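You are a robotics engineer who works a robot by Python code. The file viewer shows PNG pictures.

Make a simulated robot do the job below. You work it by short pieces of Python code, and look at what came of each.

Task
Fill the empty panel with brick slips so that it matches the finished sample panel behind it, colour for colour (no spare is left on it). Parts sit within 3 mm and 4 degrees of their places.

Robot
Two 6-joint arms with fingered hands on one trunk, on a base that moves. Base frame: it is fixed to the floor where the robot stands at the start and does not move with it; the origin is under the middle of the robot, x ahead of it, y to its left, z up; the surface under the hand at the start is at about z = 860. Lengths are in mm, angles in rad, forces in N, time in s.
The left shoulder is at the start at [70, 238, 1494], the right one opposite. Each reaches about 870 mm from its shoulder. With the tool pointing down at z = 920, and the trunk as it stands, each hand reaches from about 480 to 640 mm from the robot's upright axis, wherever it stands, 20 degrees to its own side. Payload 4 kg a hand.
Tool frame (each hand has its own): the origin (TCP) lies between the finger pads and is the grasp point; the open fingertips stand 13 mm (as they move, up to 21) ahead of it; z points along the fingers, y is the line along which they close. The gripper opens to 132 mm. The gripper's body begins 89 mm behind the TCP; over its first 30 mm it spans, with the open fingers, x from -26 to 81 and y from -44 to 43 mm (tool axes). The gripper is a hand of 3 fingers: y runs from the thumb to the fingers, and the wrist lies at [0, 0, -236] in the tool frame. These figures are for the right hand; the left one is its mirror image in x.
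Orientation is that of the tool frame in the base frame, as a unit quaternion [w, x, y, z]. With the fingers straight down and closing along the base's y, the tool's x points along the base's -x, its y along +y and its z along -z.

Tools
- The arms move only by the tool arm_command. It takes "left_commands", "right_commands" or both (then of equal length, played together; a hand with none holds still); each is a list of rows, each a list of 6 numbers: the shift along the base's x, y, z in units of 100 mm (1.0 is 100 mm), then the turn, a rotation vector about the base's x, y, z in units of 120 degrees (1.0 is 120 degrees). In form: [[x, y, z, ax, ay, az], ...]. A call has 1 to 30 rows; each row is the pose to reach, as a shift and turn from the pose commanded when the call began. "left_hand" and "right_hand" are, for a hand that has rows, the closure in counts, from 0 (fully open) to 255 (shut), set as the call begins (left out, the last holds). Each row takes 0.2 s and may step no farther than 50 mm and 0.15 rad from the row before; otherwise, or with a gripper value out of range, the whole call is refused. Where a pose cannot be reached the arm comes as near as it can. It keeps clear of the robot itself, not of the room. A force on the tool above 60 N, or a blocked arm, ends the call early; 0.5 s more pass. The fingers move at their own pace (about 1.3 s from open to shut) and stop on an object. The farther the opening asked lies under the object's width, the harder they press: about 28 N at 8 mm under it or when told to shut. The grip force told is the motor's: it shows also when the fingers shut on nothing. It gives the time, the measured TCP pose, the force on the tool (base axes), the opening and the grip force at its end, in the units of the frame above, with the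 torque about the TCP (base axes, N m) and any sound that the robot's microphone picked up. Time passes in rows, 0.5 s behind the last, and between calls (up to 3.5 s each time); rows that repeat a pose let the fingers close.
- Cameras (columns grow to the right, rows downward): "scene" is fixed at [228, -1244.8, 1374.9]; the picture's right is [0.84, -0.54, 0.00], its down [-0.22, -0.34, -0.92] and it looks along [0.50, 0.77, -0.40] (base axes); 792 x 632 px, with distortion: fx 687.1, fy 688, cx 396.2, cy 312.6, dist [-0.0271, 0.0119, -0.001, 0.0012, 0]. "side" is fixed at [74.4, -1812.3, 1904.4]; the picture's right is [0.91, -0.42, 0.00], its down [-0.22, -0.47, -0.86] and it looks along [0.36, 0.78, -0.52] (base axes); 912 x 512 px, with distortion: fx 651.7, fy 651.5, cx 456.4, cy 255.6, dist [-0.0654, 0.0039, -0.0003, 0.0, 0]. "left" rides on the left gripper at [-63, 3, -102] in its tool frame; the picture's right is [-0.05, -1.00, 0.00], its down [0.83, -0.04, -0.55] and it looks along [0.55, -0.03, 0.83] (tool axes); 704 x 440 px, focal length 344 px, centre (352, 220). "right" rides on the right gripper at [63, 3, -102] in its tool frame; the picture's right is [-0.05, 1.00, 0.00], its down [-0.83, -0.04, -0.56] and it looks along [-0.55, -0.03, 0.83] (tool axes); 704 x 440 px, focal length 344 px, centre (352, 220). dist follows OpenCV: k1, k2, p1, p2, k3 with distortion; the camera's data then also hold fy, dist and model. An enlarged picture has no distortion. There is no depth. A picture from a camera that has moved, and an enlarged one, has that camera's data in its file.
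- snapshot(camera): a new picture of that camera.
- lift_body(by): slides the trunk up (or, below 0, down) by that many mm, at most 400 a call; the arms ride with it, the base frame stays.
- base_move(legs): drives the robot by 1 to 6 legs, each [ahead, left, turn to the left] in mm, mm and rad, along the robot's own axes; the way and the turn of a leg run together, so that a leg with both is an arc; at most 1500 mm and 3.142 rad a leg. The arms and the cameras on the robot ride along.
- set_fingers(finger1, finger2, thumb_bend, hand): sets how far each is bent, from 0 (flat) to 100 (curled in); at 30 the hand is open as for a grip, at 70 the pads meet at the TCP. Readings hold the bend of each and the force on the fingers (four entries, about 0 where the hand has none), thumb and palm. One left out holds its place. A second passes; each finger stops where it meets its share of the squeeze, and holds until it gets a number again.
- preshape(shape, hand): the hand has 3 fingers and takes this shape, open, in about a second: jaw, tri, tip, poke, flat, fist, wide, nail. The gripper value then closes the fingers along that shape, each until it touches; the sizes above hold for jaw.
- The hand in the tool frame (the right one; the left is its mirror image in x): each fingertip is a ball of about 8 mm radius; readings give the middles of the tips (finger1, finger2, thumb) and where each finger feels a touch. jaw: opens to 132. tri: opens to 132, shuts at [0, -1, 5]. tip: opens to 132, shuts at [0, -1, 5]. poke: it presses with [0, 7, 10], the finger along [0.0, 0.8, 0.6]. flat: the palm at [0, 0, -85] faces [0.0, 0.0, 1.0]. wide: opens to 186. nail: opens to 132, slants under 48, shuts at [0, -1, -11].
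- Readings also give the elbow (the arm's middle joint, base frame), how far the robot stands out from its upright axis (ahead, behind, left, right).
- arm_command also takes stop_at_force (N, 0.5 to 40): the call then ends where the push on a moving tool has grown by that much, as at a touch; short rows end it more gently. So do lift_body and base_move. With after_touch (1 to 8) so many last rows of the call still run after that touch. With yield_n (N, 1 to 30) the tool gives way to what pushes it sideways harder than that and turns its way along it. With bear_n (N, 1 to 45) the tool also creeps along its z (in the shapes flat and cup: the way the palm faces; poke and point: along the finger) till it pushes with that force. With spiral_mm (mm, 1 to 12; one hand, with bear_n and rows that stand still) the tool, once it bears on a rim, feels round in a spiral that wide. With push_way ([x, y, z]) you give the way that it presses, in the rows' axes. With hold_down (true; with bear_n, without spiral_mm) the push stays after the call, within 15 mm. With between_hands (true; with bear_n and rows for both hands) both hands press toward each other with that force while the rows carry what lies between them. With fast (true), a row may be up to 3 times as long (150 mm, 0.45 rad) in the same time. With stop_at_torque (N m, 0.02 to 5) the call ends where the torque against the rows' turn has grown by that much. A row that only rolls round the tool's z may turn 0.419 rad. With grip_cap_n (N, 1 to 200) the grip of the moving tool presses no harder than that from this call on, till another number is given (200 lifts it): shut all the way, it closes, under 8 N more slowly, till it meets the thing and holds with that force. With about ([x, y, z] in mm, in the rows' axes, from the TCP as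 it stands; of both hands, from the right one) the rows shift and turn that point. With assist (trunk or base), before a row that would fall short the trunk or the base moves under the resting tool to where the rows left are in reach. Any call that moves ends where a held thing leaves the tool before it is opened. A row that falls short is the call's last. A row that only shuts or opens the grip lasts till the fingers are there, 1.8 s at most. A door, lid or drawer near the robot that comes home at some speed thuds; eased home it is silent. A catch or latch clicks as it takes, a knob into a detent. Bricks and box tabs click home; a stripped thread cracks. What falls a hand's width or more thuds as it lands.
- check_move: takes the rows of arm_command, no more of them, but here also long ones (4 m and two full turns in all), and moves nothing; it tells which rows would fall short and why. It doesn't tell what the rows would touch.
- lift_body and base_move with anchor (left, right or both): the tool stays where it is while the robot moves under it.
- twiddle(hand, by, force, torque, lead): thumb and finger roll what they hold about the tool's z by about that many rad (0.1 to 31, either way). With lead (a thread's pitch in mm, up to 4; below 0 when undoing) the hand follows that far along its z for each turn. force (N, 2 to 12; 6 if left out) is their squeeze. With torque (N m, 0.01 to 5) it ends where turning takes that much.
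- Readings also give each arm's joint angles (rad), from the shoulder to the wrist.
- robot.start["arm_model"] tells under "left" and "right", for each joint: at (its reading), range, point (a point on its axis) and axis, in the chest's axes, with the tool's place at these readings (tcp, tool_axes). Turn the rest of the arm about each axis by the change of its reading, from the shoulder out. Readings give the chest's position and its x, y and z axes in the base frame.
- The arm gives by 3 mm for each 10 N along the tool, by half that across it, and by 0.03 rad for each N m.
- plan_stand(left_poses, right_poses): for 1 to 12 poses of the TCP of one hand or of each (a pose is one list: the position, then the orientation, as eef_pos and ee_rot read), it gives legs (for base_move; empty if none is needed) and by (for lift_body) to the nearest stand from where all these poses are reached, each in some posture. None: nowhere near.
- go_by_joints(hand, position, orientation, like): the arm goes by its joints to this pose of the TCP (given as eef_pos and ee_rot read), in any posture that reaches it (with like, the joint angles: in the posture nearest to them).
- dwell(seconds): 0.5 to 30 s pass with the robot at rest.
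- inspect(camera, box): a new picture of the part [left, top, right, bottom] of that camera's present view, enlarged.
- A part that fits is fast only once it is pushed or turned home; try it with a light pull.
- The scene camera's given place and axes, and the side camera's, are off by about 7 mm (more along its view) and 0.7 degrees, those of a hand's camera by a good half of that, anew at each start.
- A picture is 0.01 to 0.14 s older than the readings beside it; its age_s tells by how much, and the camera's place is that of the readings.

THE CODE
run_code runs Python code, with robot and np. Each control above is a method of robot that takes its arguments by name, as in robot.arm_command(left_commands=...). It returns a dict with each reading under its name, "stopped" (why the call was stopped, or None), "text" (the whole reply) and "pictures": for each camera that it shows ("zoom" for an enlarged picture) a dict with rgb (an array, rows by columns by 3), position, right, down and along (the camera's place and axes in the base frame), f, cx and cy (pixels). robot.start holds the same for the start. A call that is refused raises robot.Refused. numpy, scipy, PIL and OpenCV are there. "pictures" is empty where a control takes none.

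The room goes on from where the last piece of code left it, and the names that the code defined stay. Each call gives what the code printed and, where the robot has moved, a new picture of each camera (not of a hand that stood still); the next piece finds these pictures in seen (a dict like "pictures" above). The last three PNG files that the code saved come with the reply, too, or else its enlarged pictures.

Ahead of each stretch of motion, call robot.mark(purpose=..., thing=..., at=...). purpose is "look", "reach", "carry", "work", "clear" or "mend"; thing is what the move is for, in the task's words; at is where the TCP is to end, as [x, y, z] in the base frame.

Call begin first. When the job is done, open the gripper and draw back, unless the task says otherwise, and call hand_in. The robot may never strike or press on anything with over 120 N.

Request:
begin()

```text
The code runs in /workdir/runs/start0.
t: 0.0
left_eef_pos: [600.7, 125.3, 1091.4]
left_ee_rot: [-0.001, 0.0, 1.0, 0.0]
left_force: [0.7, 0.2, -0.1]
left_torque: [0.0, -0.01, 0.04]
left_finger_gap: 132.0
left_grasp_force: 0.1
left_shape: jaw
left_bend: [30.0, 30.0, 30.0]
left_finger forces: [0.0, 0.0, 0.0, 0.1, 0.0, 0.0]
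left_fingertips: [[-11.7, 74.0, 5.3], [12.2, 74.6, 4.9], [-0.4, -75.0, 3.6]]
left_joint angles: [0.677, -0.236, 0.0, 1.164, -0.19, -1.848, 1.667]
left_elbow: [291.5, 163.0, 1270.3]
right_eef_pos: [415.7, -309.7, 1065.5]
right_ee_rot: [0.001, -0.001, 1.0, 0.001]
right_force: [-0.6, -0.2, 0.9]
right_torque: [0.03, 0.0, 0.0]
right_finger_gap: 131.9
right_grasp_force: 0.0
right_shape: jaw
right_bend: [30.0, 30.0, 30.0]
right_finger forces: [0.0, 0.0, 0.0, 0.0, 0.0, 0.1]
right_fingertips: [[11.6, 74.1, 5.1], [-11.9, 74.1, 5.2], [-0.2, -74.8, 4.5]]
right_joint angles: [0.056, 0.326, 0.0, 1.983, 0.365, -2.011, -1.428]
right_elbow: [118.7, -341.4, 1194.3]
trunk travel left (down, up): [-940.0, 0.0]
robot x, y, heading: [-1.0, -3.6, -0.002]
stands out: [688.0, 235.0, 303.0, 404.0]
chest position: [3.0, -2.2, 1494.6]
chest axes: [[1.0, 0.0, -0.0026], [0.0, 1.0, 0.0007], [0.0026, -0.0007, 1.0]]
at 0 s; pictures: scene, right, left, side
```

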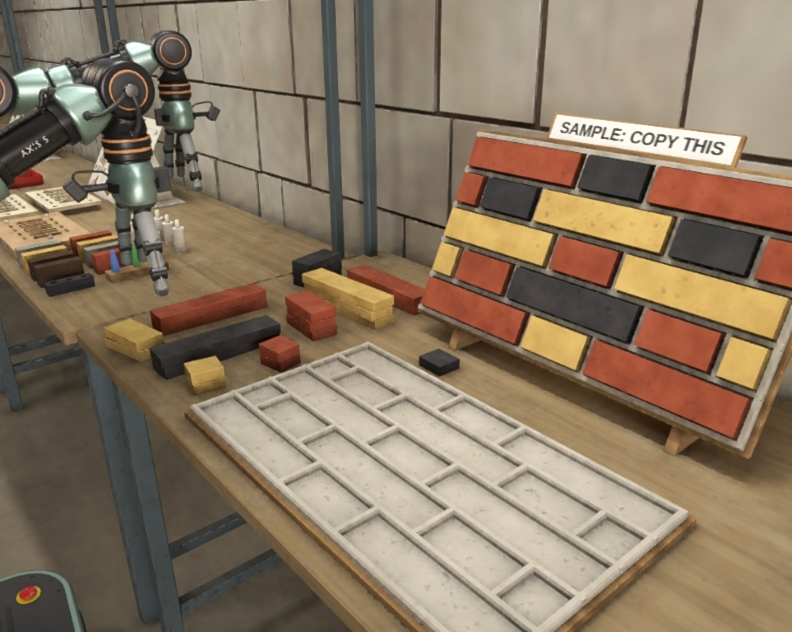

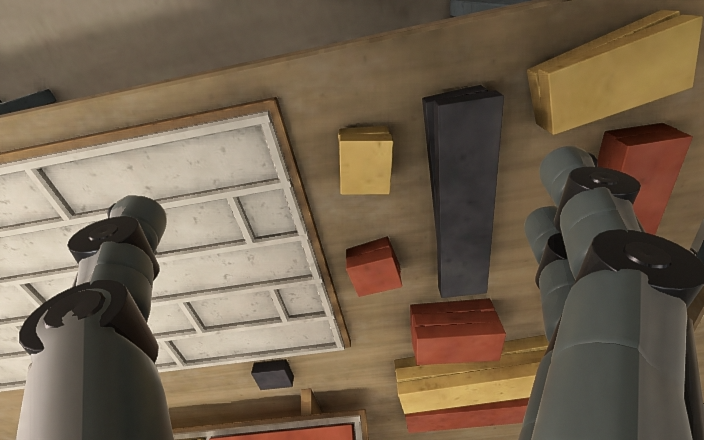

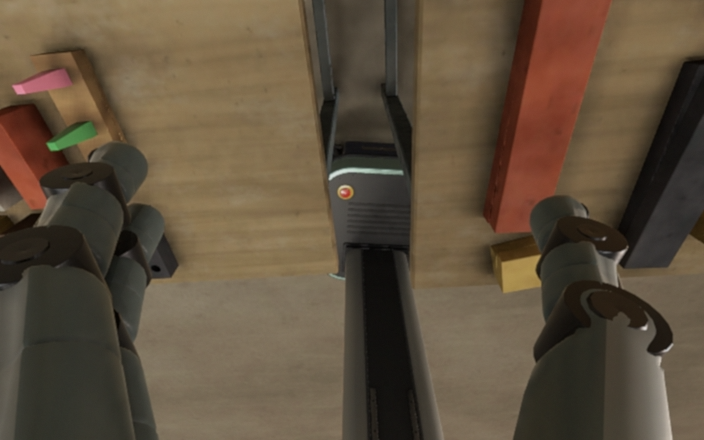

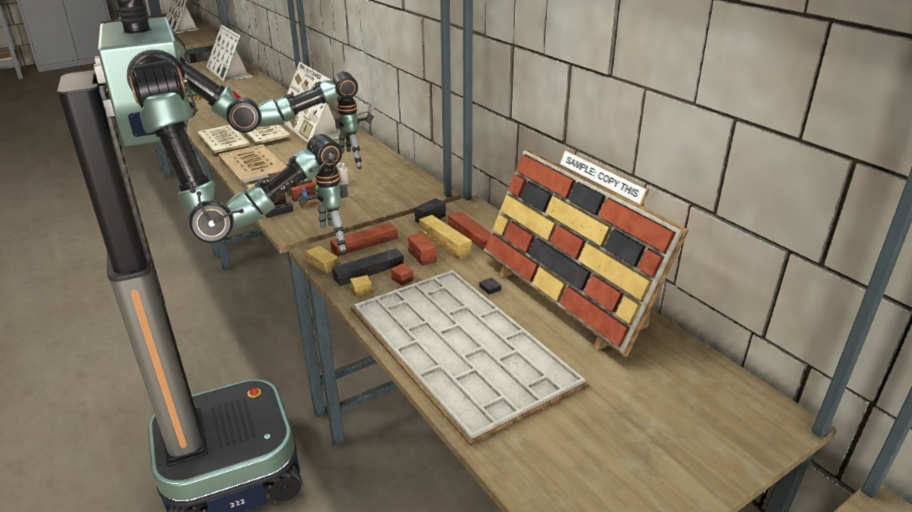

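```python
import json, os
from PIL import Image
print(os.getcwd())
print(robot.start.keys())
for k,v in robot.start['pictures'].items():
    print(k, {a:(b if a!='rgb' else b.shape) for a,b in v.items()})
print(robot.start['arm_model'])
r=robot.inspect(camera='scene', box=[400,100,792,470])
print(r['text'])
z1=r['pictures']['zoom']; print({a:(b if a!='rgb' else b.shape) for a,b in z1.items()})
r=robot.inspect(camera='scene', box=[90,230,470,420])
z2=r['pictures']['zoom']
r=robot.inspect(camera='scene', box=[170,320,710,632])
z3=r['pictures']['zoom']
```

```text
/workdir/runs/start0
dict_keys(['stopped', 'text', 't', 'left_eef_pos', 'left_ee_rot', 'left_force', 'left_torque', 'left_finger_gap', 'left_grasp_force', 'left_shape', 'left_bend', 'left_finger forces', 'left_fingertips', 'left_joint angles', 'left_elbow', 'right_eef_pos', 'right_ee_rot', 'right_force', 'right_torque', 'right_finger_gap', 'right_grasp_force', 'right_shape', 'right_bend', 'right_finger forces', 'right_fingertips', 'right_joint angles', 'right_elbow', 'trunk travel left (down, up)', 'robot x, y, heading', 'stands out', 'chest position', 'chest axes', 'pictures', 'arm_model'])
scene {'position': array([  228. , -1244.8,  1374.9]), 'right': array([ 0.8386, -0.5448,  0.    ]), 'down': array([-0.219 , -0.3371, -0.9156]), 'along': array([ 0.4988,  0.7678, -0.402 ]), 'f': 687.1, 'cx': 396.2, 'cy': 312.6, 'fy': 688.0, 'dist': array([-0.0271,  0.0119, -0.001 ,  0.0012,  0.    ]), 'model': 'radial', 'age_s': 0.102, 'rgb': (632, 792, 3)}
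right {'position': array([ 354. , -306.5, 1166.6]), 'right': array([0.0512, 0.9987, 0.0026]), 'down': array([ 0.8301, -0.044 ,  0.5558]), 'along': array([ 0.5552, -0.0263, -0.8313]), 'f': 343.9, 'cx': 352.0, 'cy': 220.0, 'age_s': 0.094, 'rgb': (440, 704, 3)}
left {'position': array([ 664.7,  129.9, 1191.4]), 'right': array([ 5.220e-02, -9.986e-01, -2.000e-04]), 'down': array([-0.8309, -0.0436,  0.5548]), 'along': array([-0.554 , -0.0288, -0.832 ]), 'f': 343.9, 'cx': 352.0, 'cy': 220.0, 'age_s': 0.081, 'rgb': (440, 704, 3)}
side {'position': array([   74.4, -1812.3,  1904.4]), 'right': array([ 0.9077, -0.4197,  0.    ]), 'down': array([-0.217 , -0.4694, -0.8559]), 'along': array([ 0.3592,  0.7769, -0.5171]), 'f': 651.7, 'cx': 456.4, 'cy': 255.6, 'fy': 651.5, 'dist': array([-0.0654,  0.0039, -0.0003,  0.    ,  0.    ]), 'model': 'radial', 'age_s': 0.107, 'rgb': (512, 912, 3)}
{'left': {'at': [0.67649, -0.23597, 0.0, 1.16361, -0.19076, -1.84761, 1.66766], 'range': [[-1.15192, 2.96706], [-0.40143, 2.56563], [0.0, 0.0], [0.03491, 2.51327], [-2.86234, 2.86234], [-2.00713, 2.00713], [-3.00197, 3.00197]], 'point': [[66.1, 168.9, 0.5], [66.1, 238.7, 0.4], [124.9, 216.2, -72.3], [285.2, 163.6, -223.2], [389.3, 147.9, -223.5], [594.4, 128.0, -164.0], [594.6, 128.0, -219.0]], 'axis': [[0.0, -1.0, 0.0007], [0.7782, 0.0004, 0.6281], [0.0, 0.0, 0.0], [-0.1468, -0.9722, 0.1826], [-0.9564, 0.0924, -0.2772], [-0.0963, -0.9954, 0.0005], [-0.004, 0.0009, 1.0]], 'slides': [False, False, False, False, False, False, False], 'tcp': [595.4, 127.8, -400.3], 'tool_axes': [[-1.0, -0.0004, -0.004], [-0.0004, 1.0, -0.0009], [0.004, -0.0009, -1.0]]}, 'right': {'at': [0.05533, 0.3269, 0.0, 1.98339, 0.36408, -2.01027, -1.42733], 'range': [[-1.15192, 2.96706], [-0.40143, 2.56563], [0.0, 0.0], [0.03491, 2.51327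], [-2.86234, 2.86234], [-2.00713, 2.00713], [-3.00197, 3.00197]], 'point': [[66.1, -166.8, 0.7], [66.1, -236.6, 0.8], [71.4, -267.6, -90.1], [113.6, -339.8, -300.5], [217.2, -335.6, -282.1], [408.6, -307.9, -189.4], [409.0, -307.8, -244.4]], 'axis': [[0.0, -1.0, 0.0007], [-0.9983, 0.0, -0.0579], [0.0, 0.0, 0.0], [-0.0186, -0.9468, 0.3212], [0.8926, 0.129, 0.432], [0.143, -0.9897, 0.0001], [0.0073, 0.001, -1.0]], 'slides': [False, False, False, False, False, False, False], 'tcp': [410.4, -307.6, -425.7], 'tool_axes': [[-1.0, -0.0001, -0.0073], [-0.0001, 1.0, 0.001], [0.0073, 0.001, -1.0]]}}
1.70 times; it has an f, cx and cy of its own
{'position': array([  228. , -1244.8,  1374.9]), 'right': array([ 0.8386, -0.5448,  0.    ]), 'down': array([-0.219 , -0.3371, -0.9156]), 'along': array([ 0.4988,  0.7678, -0.402 ]), 'f': 1166.9, 'cx': 97.9, 'cy': 362.7, 'age_s': 0.102, 'rgb': (632, 792, 3)}
at 0 s; pictures: 002_zoom.png, 003_zoom.png, 004_zoom.png
```

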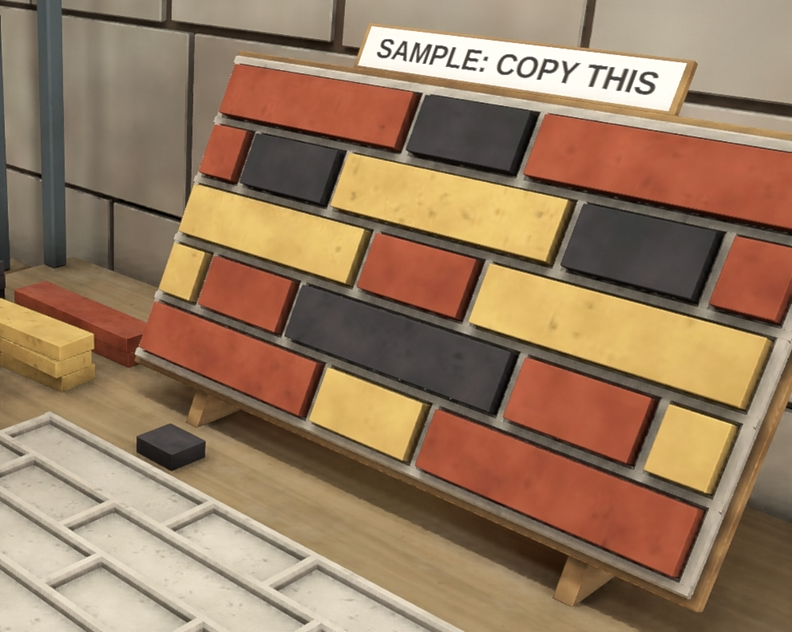

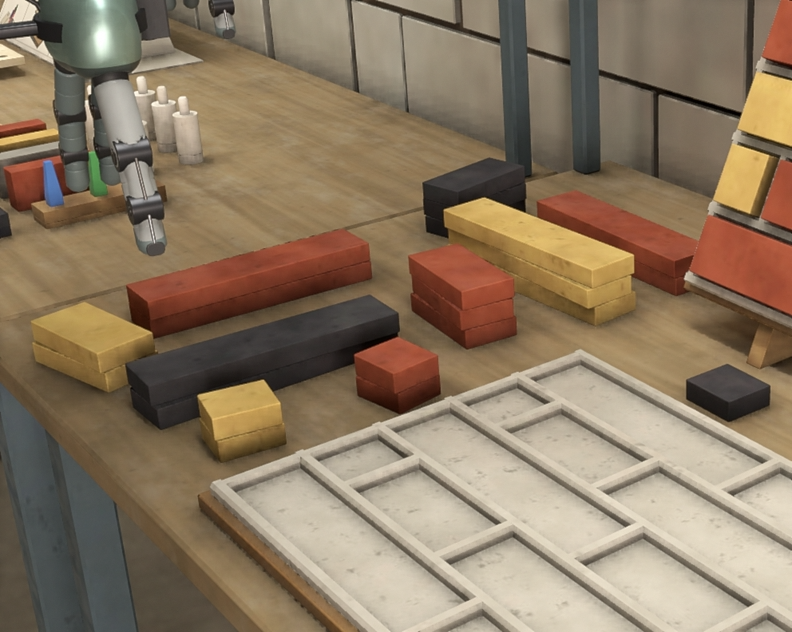

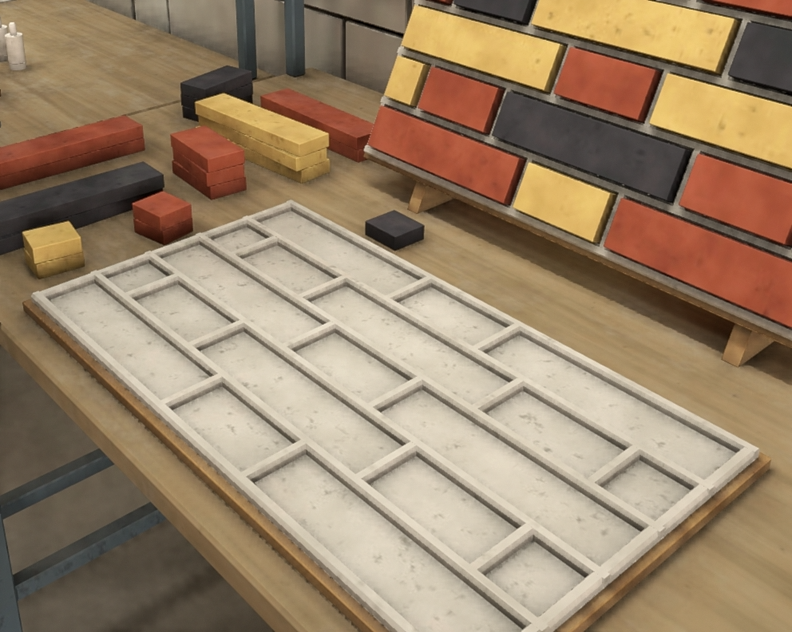

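```python
import cv2, pickle
np.set_printoptions(precision=2, suppress=True, linewidth=160)
def cam_R(c):
    R=np.array([c['right'],c['down'],c['along']],float)
    U,_,Vt=np.linalg.svd(R); return U@Vt
def proj(c,P):
    P=np.atleast_2d(np.array(P,float)); q=(P-np.array(c['position']))@cam_R(c).T
    x=q[:,0]/q[:,2]; y=q[:,1]/q[:,2]
    if 'dist' in c and c.get('dist') is not None:
        k1,k2,p1,p2,k3=c['dist']; r2=x*x+y*y; s=1+k1*r2+k2*r2**2+k3*r2**3
        x,y=x*s+2*p1*x*y+p2*(r2+2*x*x), y*s+p1*(r2+2*y*y)+2*p2*x*y
    return np.stack([c['f']*x+c['cx'], c.get('fy',c['f'])*y+c['cy']],1)
def ray(c,uv):
    uv=np.atleast_2d(np.array(uv,float))
    if 'dist' in c and c.get('dist') is not None:
        K=np.array([[c['f'],0,c['cx']],[0,c.get('fy',c['f']),c['cy']],[0,0,1]])
        xy=cv2.undistortPoints(uv.reshape(-1,1,2),K,np.array(c['dist'],float)).reshape(-1,2)
    else:
        xy=np.stack([(uv[:,0]-c['cx'])/c['f'],(uv[:,1]-c['cy'])/c.get('fy',c['f'])],1)
    d=np.c_[xy,np.ones(len(xy))]@cam_R(c)
    return d/np.linalg.norm(d,axis=1,keepdims=True)
def onz(c,uv,z):
    d=ray(c,uv); o=np.array(c['position'],float)
    return o+d*((z-o[2])/d[:,2])[:,None]
def tri(obs):
    A=np.zeros((3,3)); b=np.zeros(3)
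    for c,uv in obs:
        d=ray(c,uv)[0]; M=np.eye(3)-np.outer(d,d); A+=M; b+=M@np.array(c['position'],float)
    return np.linalg.solve(A,b)
def zoom(cam,box):
    return robot.inspect(camera=cam, box=[int(b) for b in box])['pictures']['zoom']
S0=robot.start['pictures']
z4=zoom('side',[290,180,510,304])
z5=zoom('side',[330,260,660,445])
z6=zoom('side',[440,140,720,370])
```

```text
at 0 s; pictures: 005_zoom.png, 006_zoom.png, 007_zoom.png
```

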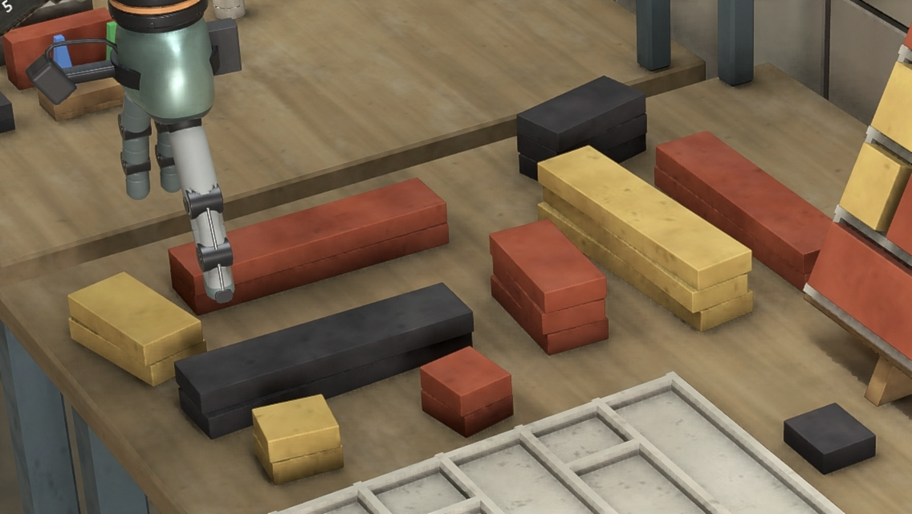

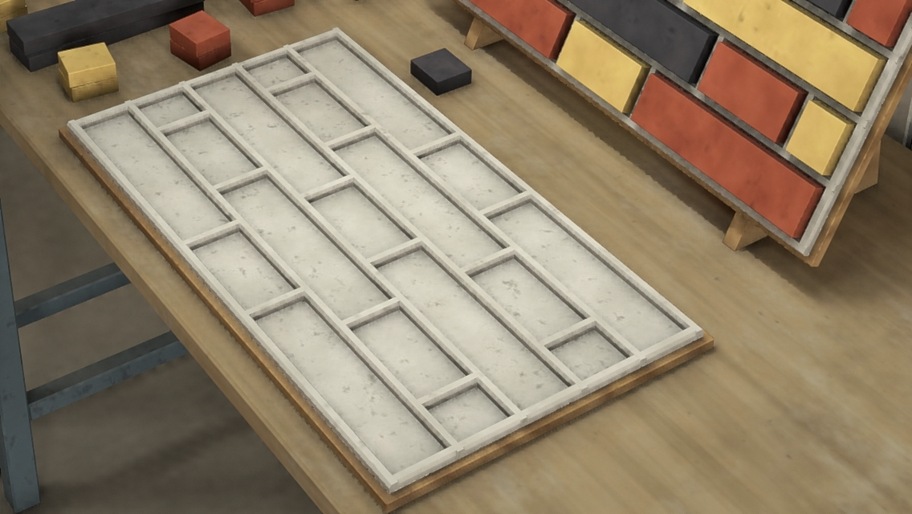

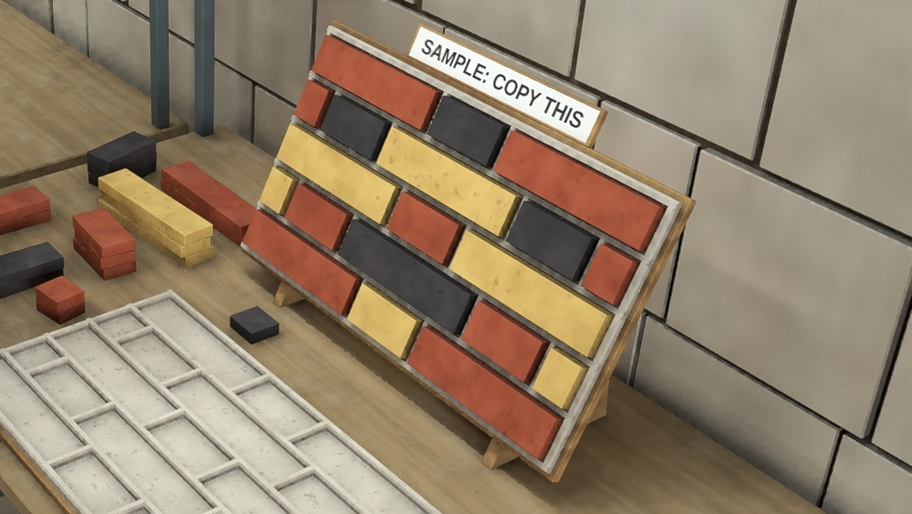

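```python
# panel outer top corners of mortar grid
pts={'NL':[(z3,(32,294)),(z5,(68,122))],'FL':[(z3,(290,201)),(z5,(337,28))],'FR':[(z3,(759,450)),(z5,(703,332))]}
for k,o in pts.items():
    P=tri(o); print(k,P,[proj(c,P)[0]-uv for c,uv in o])
print('NR',onz(z5,(392,490),880))
print('right NL',onz(S0['right'],(268,112),880),'FL',onz(S0['right'],(343,348),880))
for n,o in {'Ytop':[(z2,(265,379)),(z4,(322,394))],'Ybot':[(z2,(219,461)),(z4,(275,484))],'blackS top':[(z2,(730,394)),(z4,(827,453))],'blackS bot':[(z2,(730,420)),(z4,(828,474))]}.items():
    P=tri(o); print(n,P,[proj(c,P)[0]-uv for c,uv in o])
z7=zoom('right',[230,60,560,266])
z8=zoom('right',[230,230,560,436])
z9=zoom('right',[0,90,360,400])
```

```text
NL [ 457.86 -285.65  805.14] [array([-4.74,  0.91]), array([ 4.7 , -0.64])]
FL [ 750.57 -337.19  867.21] [array([-6.24, -4.7 ]), array([6.37, 5.5 ])]
FR [ 811.48 -921.38  888.17] [array([-1.58, -8.2 ]), array([0.07, 7.11])]
NR [[ 507.4  -954.79  880.  ]]
right NL [[ 434.3  -379.52  880.  ]] FL [[ 749.99 -338.08  880.  ]]
Ytop [ 524.88 -221.27  848.78] [array([-9.47, -0.06]), array([10.27,  0.59])]
Ybot [ 477.67 -238.07  795.17] [array([-6.83,  1.05]), array([ 7.31, -0.72])]
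blackS top [ 785.47 -501.67  889.91] [array([-5.58, -6.65]), array([5.49, 7.74])]
blackS bot [ 792.64 -491.99  863.08] [array([-6.35, -8.29]), array([6.22, 9.66])]
at 0 s; pictures: 008_zoom.png, 009_zoom.png, 010_zoom.png
```

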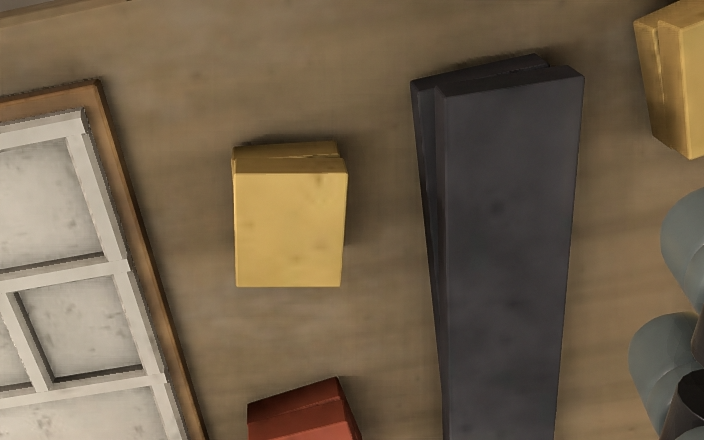

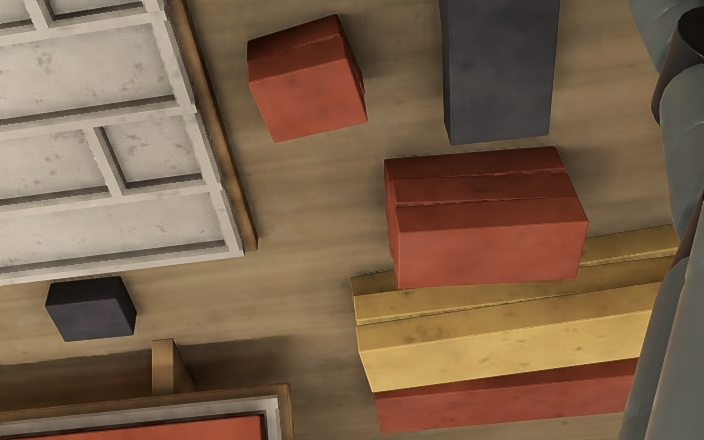

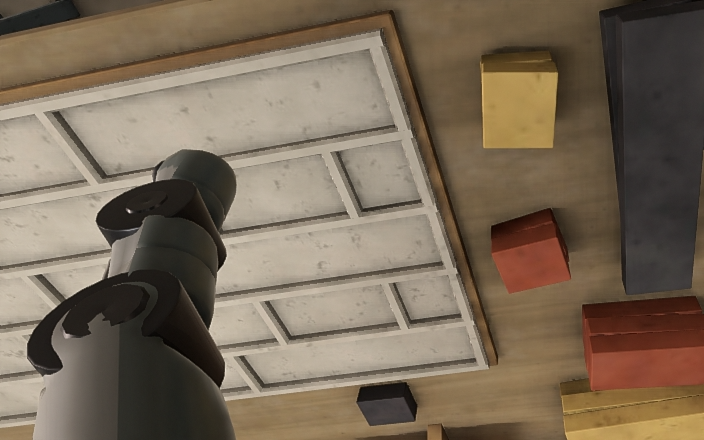

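```python
import time
def mosaic(cam,box,mag=4.0):
    base=robot.snapshot(camera=cam)['pictures'][cam]
    H,W=base['rgb'].shape[:2]
    tw,th=W/mag,H/mag
    nx=int(np.ceil((box[2]-box[0])/(tw*0.9))); ny=int(np.ceil((box[3]-box[1])/(th*0.9)))
    xs=np.linspace(box[0],box[2]-tw,nx) if nx>1 else [box[0]]; ys=np.linspace(box[1],box[3]-th,ny) if ny>1 else [box[1]]
    tiles=[]
    for y in ys:
        for x in xs:
            x=min(max(x,0),W-tw); y=min(max(y,0),H-th)
            tiles.append(zoom(cam,[round(x),round(y),min(W,round(x+tw)),min(H,round(y+th))]))
    F=base['f']*mag
    x0=min(-t['cx']/t['f'] for t in tiles); x1=max((t['rgb'].shape[1]-t['cx'])/t['f'] for t in tiles)
    y0=min(-t['cy']/t['f'] for t in tiles); y1=max((t['rgb'].shape[0]-t['cy'])/t['f'] for t in tiles)
    w=int((x1-x0)*F); h=int((y1-y0)*F); cx=-x0*F; cy=-y0*F
    acc=np.zeros((h,w,3),np.float32); wt=np.zeros((h,w),np.float32)
    for t in tiles:
        s=F/t['f']; M=np.array([[s,0,cx-s*t['cx']],[0,s,cy-s*t['cy']]])
        hh,ww=t['rgb'].shape[:2]
        m=np.minimum.outer(np.minimum(np.arange(hh),np.arange(hh)[::-1]),np.minimum(np.arange(ww),np.arange(ww)[::-1])).astype(np.float32); m=np.clip(m-1,0,20)
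        mm=cv2.warpAffine(m,M,(w,h)); acc+=cv2.warpAffine(t['rgb'].astype(np.float32),M,(w,h))*mm[...,None]; wt+=mm
    img=(acc/np.maximum(wt,1e-3)[...,None]).clip(0,255).astype(np.uint8)
    c={k:tiles[0][k] for k in ('position','right','down','along')}; c.update(f=F,cx=cx,cy=cy,rgb=img,name=cam)
    return c
t0=time.time()
Msc=mosaic('scene',[80,230,720,632],4); print(Msc['rgb'].shape,time.time()-t0)
Msi=mosaic('side',[280,180,620,450],6); print(Msi['rgb'].shape,time.time()-t0)
Mr=mosaic('right',[0,0,704,440],3); print(Mr['rgb'].shape,time.time()-t0)
Ml=mosaic('left',[440,0,704,320],3); print(Ml['rgb'].shape,time.time()-t0)
def save(img,name): Image.fromarray(img).save(name)
save(Msc['rgb'],'m_sc.png'); save(Msi['rgb'],'m_si.png'); save(Mr['rgb'],'m_r.png')
print(robot.snapshot(camera='right')['text'])
```

```text
(1625, 2589, 3) 24.81672954559326
(1638, 2064, 3) 51.079052209854126
(1319, 2111, 3) 69.87595844268799
(959, 792, 3) 78.68141865730286
taken
at 0 s; pictures: none, as the robot has not moved
```

View /workdir/runs/start0/m_sc.png

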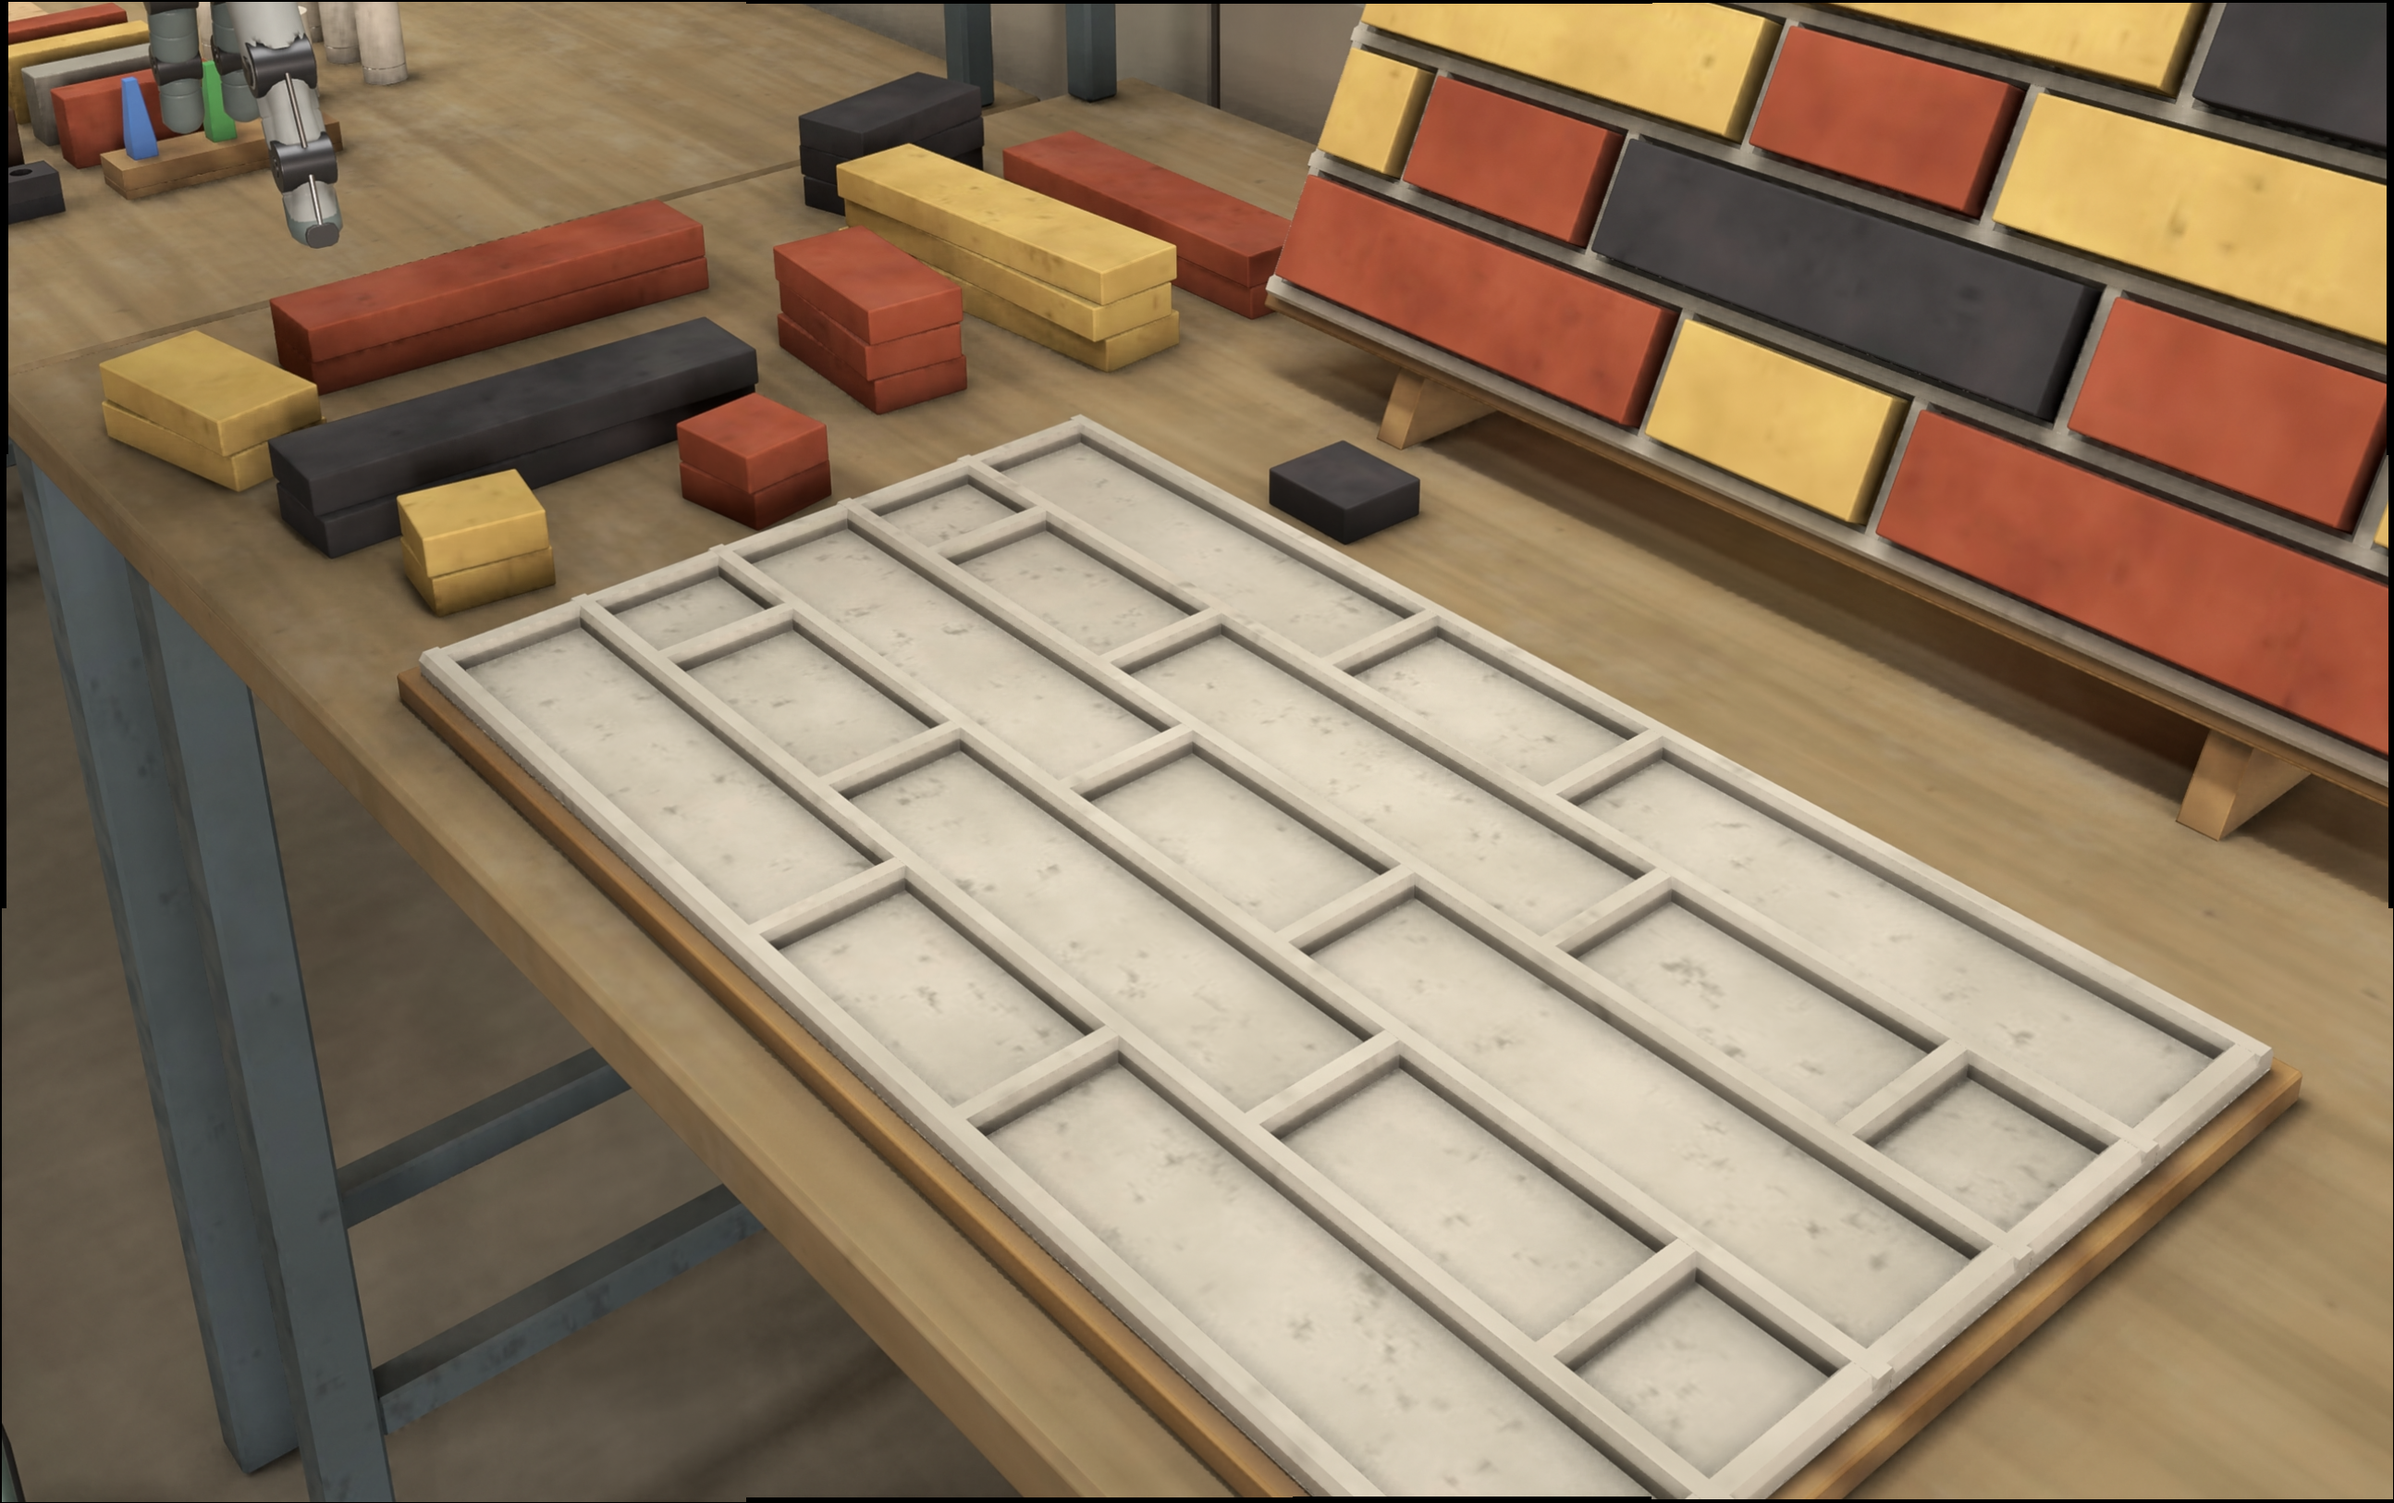

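View /workdir/runs/start0/m_si.png

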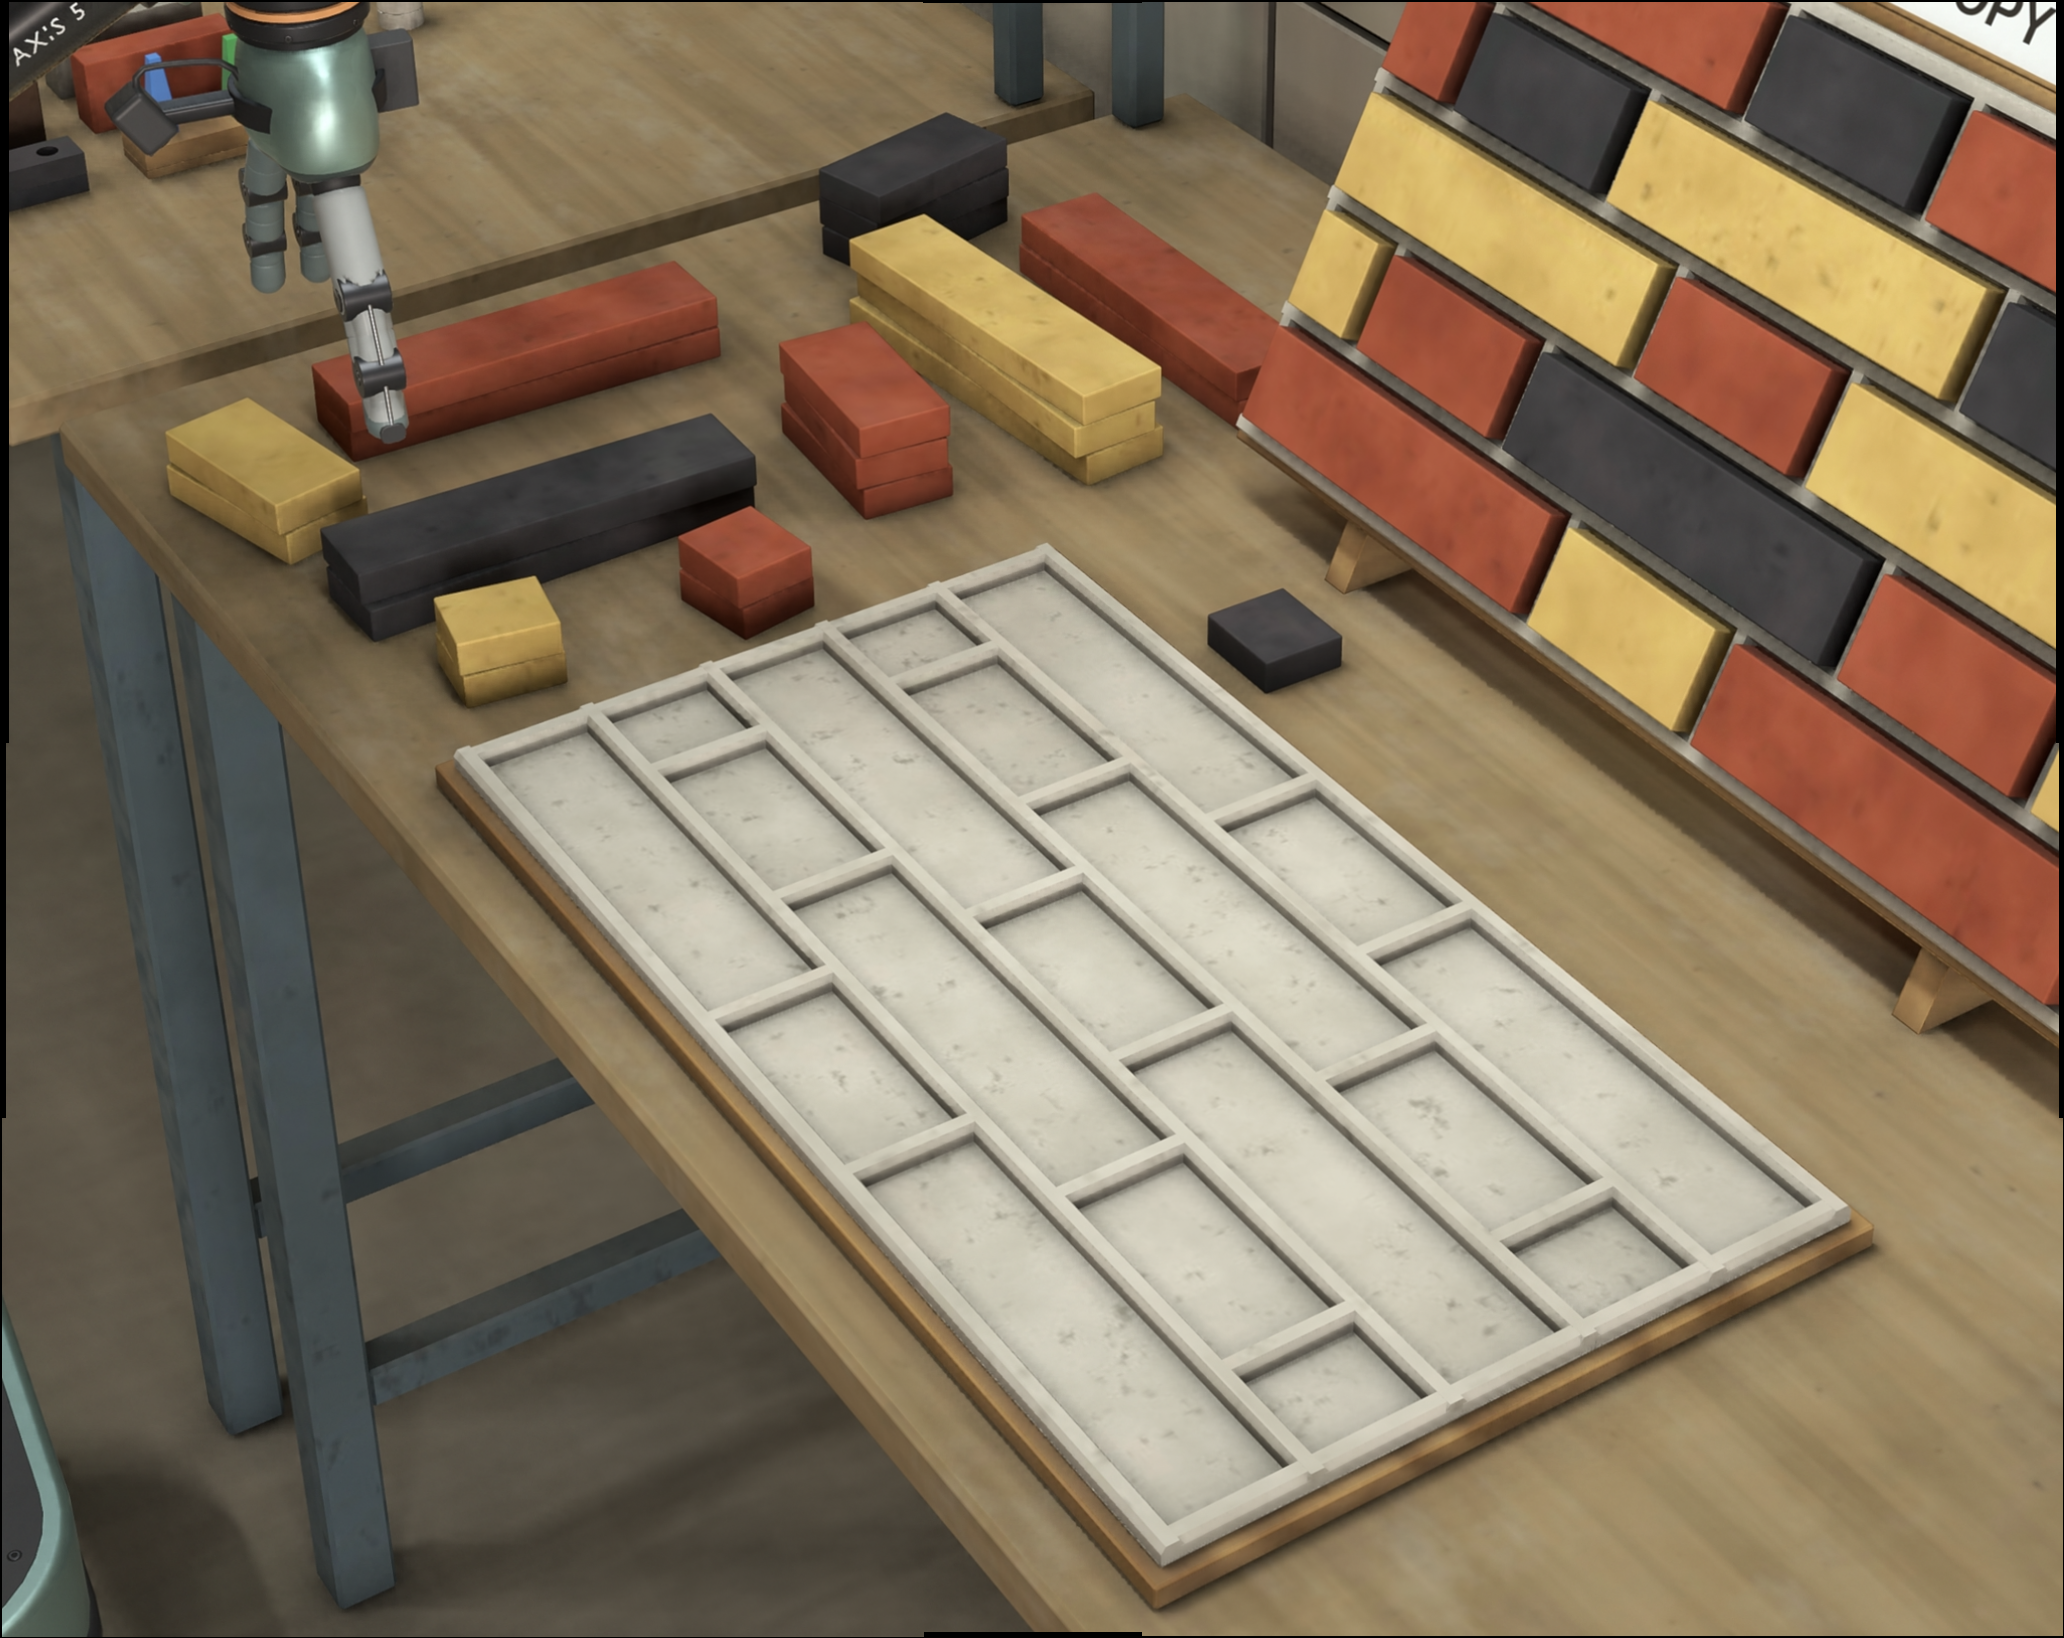

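View /workdir/runs/start0/m_r.png

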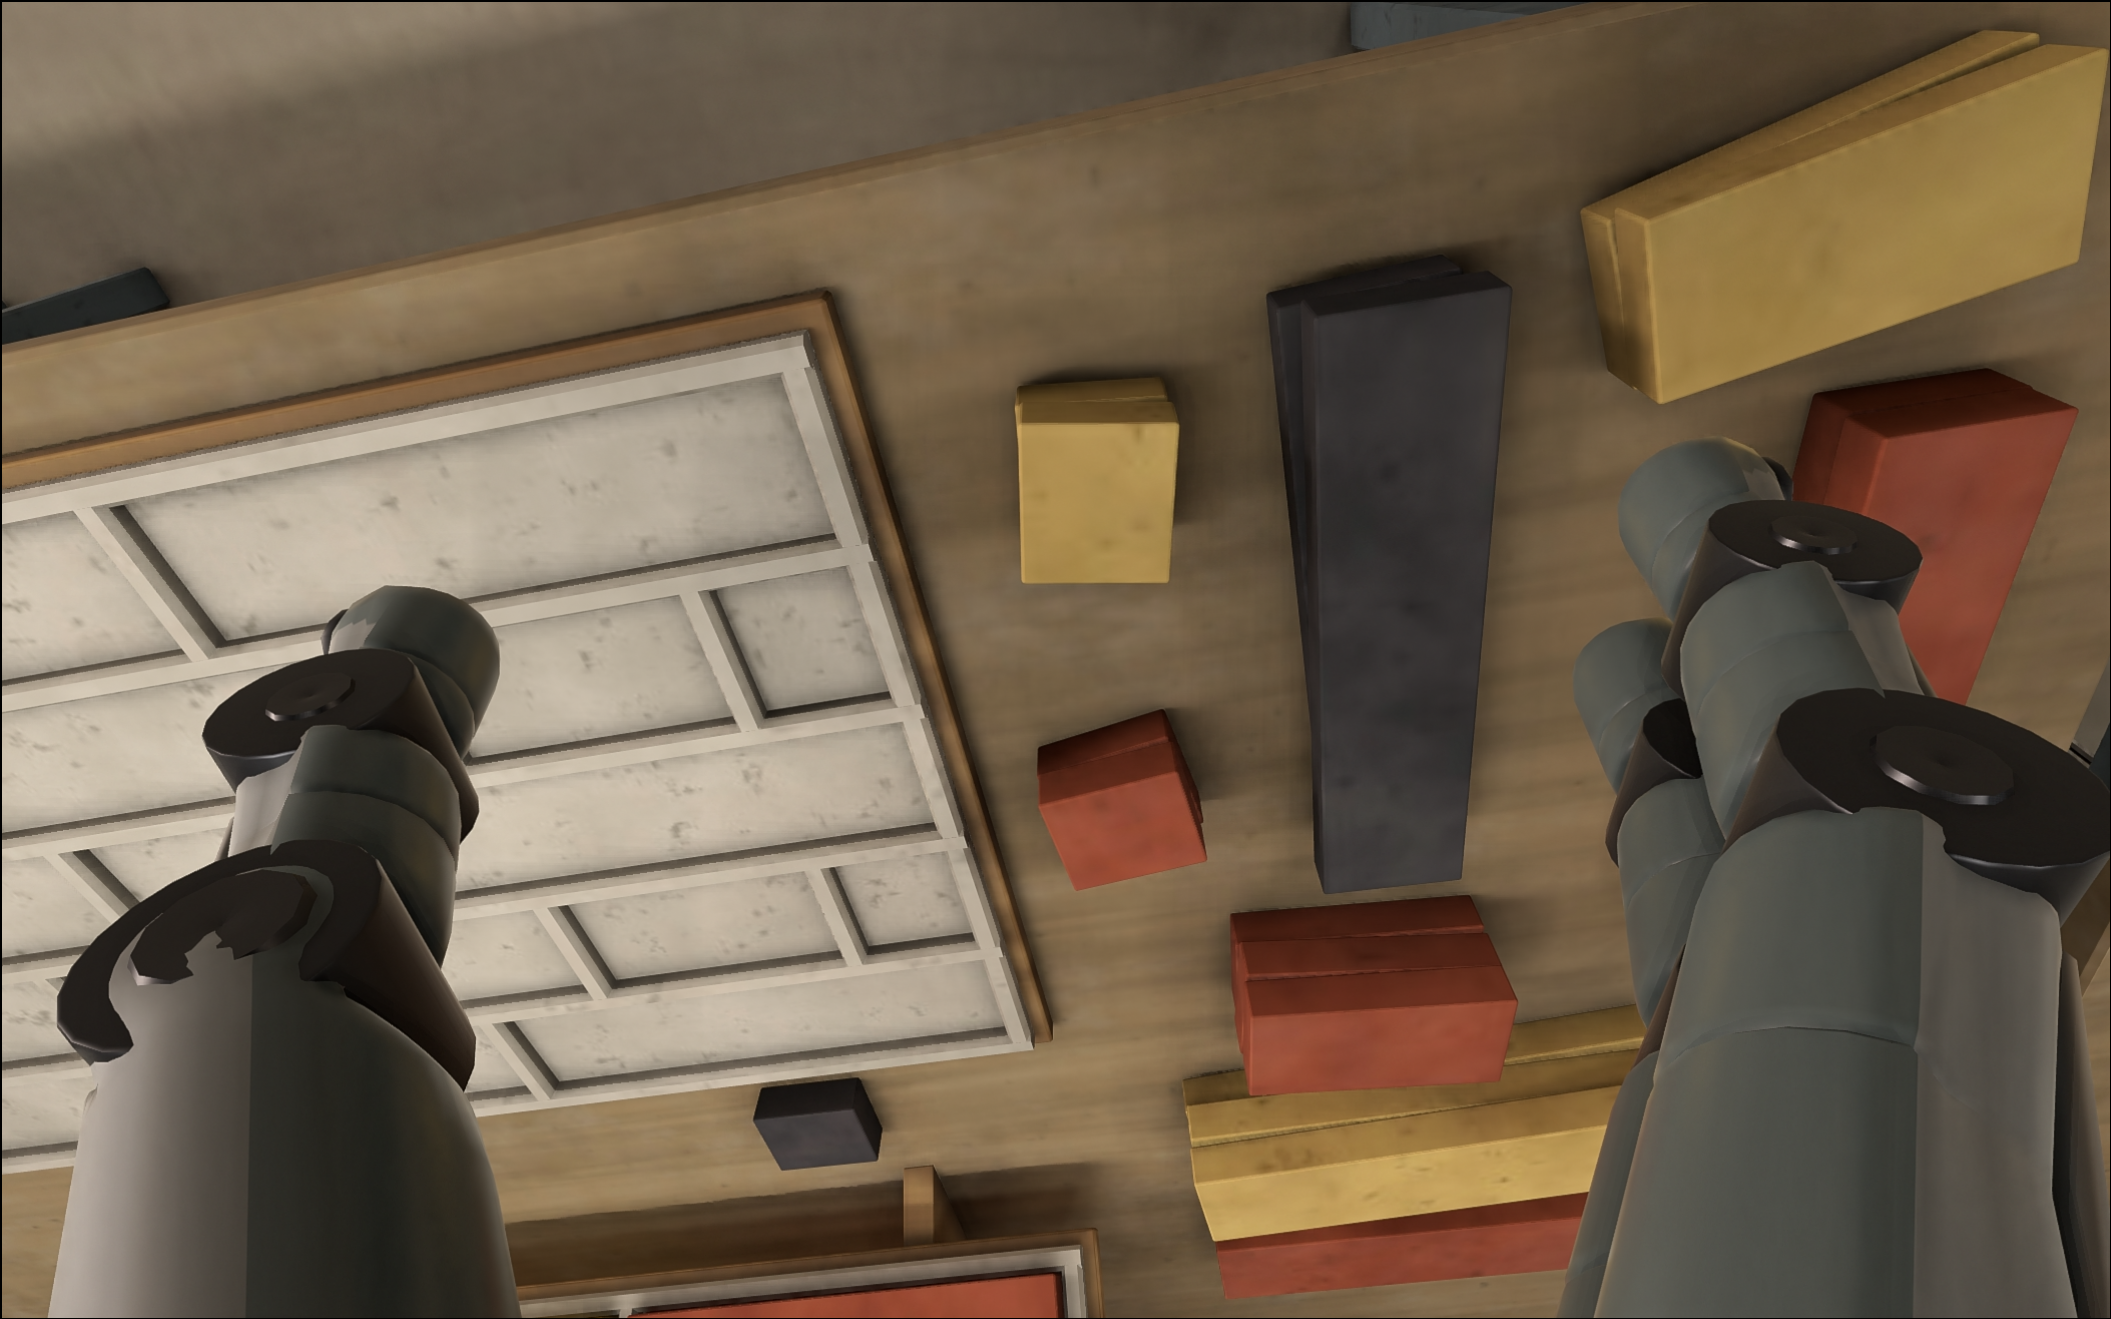

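```python
def crop(c,box,s=2,name='crop.png'):
    im=c['rgb'][box[1]:box[3],box[0]:box[2]]
    save(cv2.resize(im,None,fx=s,fy=s,interpolation=cv2.INTER_CUBIC),name)
a=zoom('scene',[590,480,706,570]); save(a['rgb'],'c1.png')
a=zoom('right',[220,85,337,158]); save(a['rgb'],'c2.png')
a=zoom('scene',[170,370,286,460]); save(a['rgb'],'c3.png')
```

```text
at 0 s; pictures: c1.png, c2.png, c3.png
```

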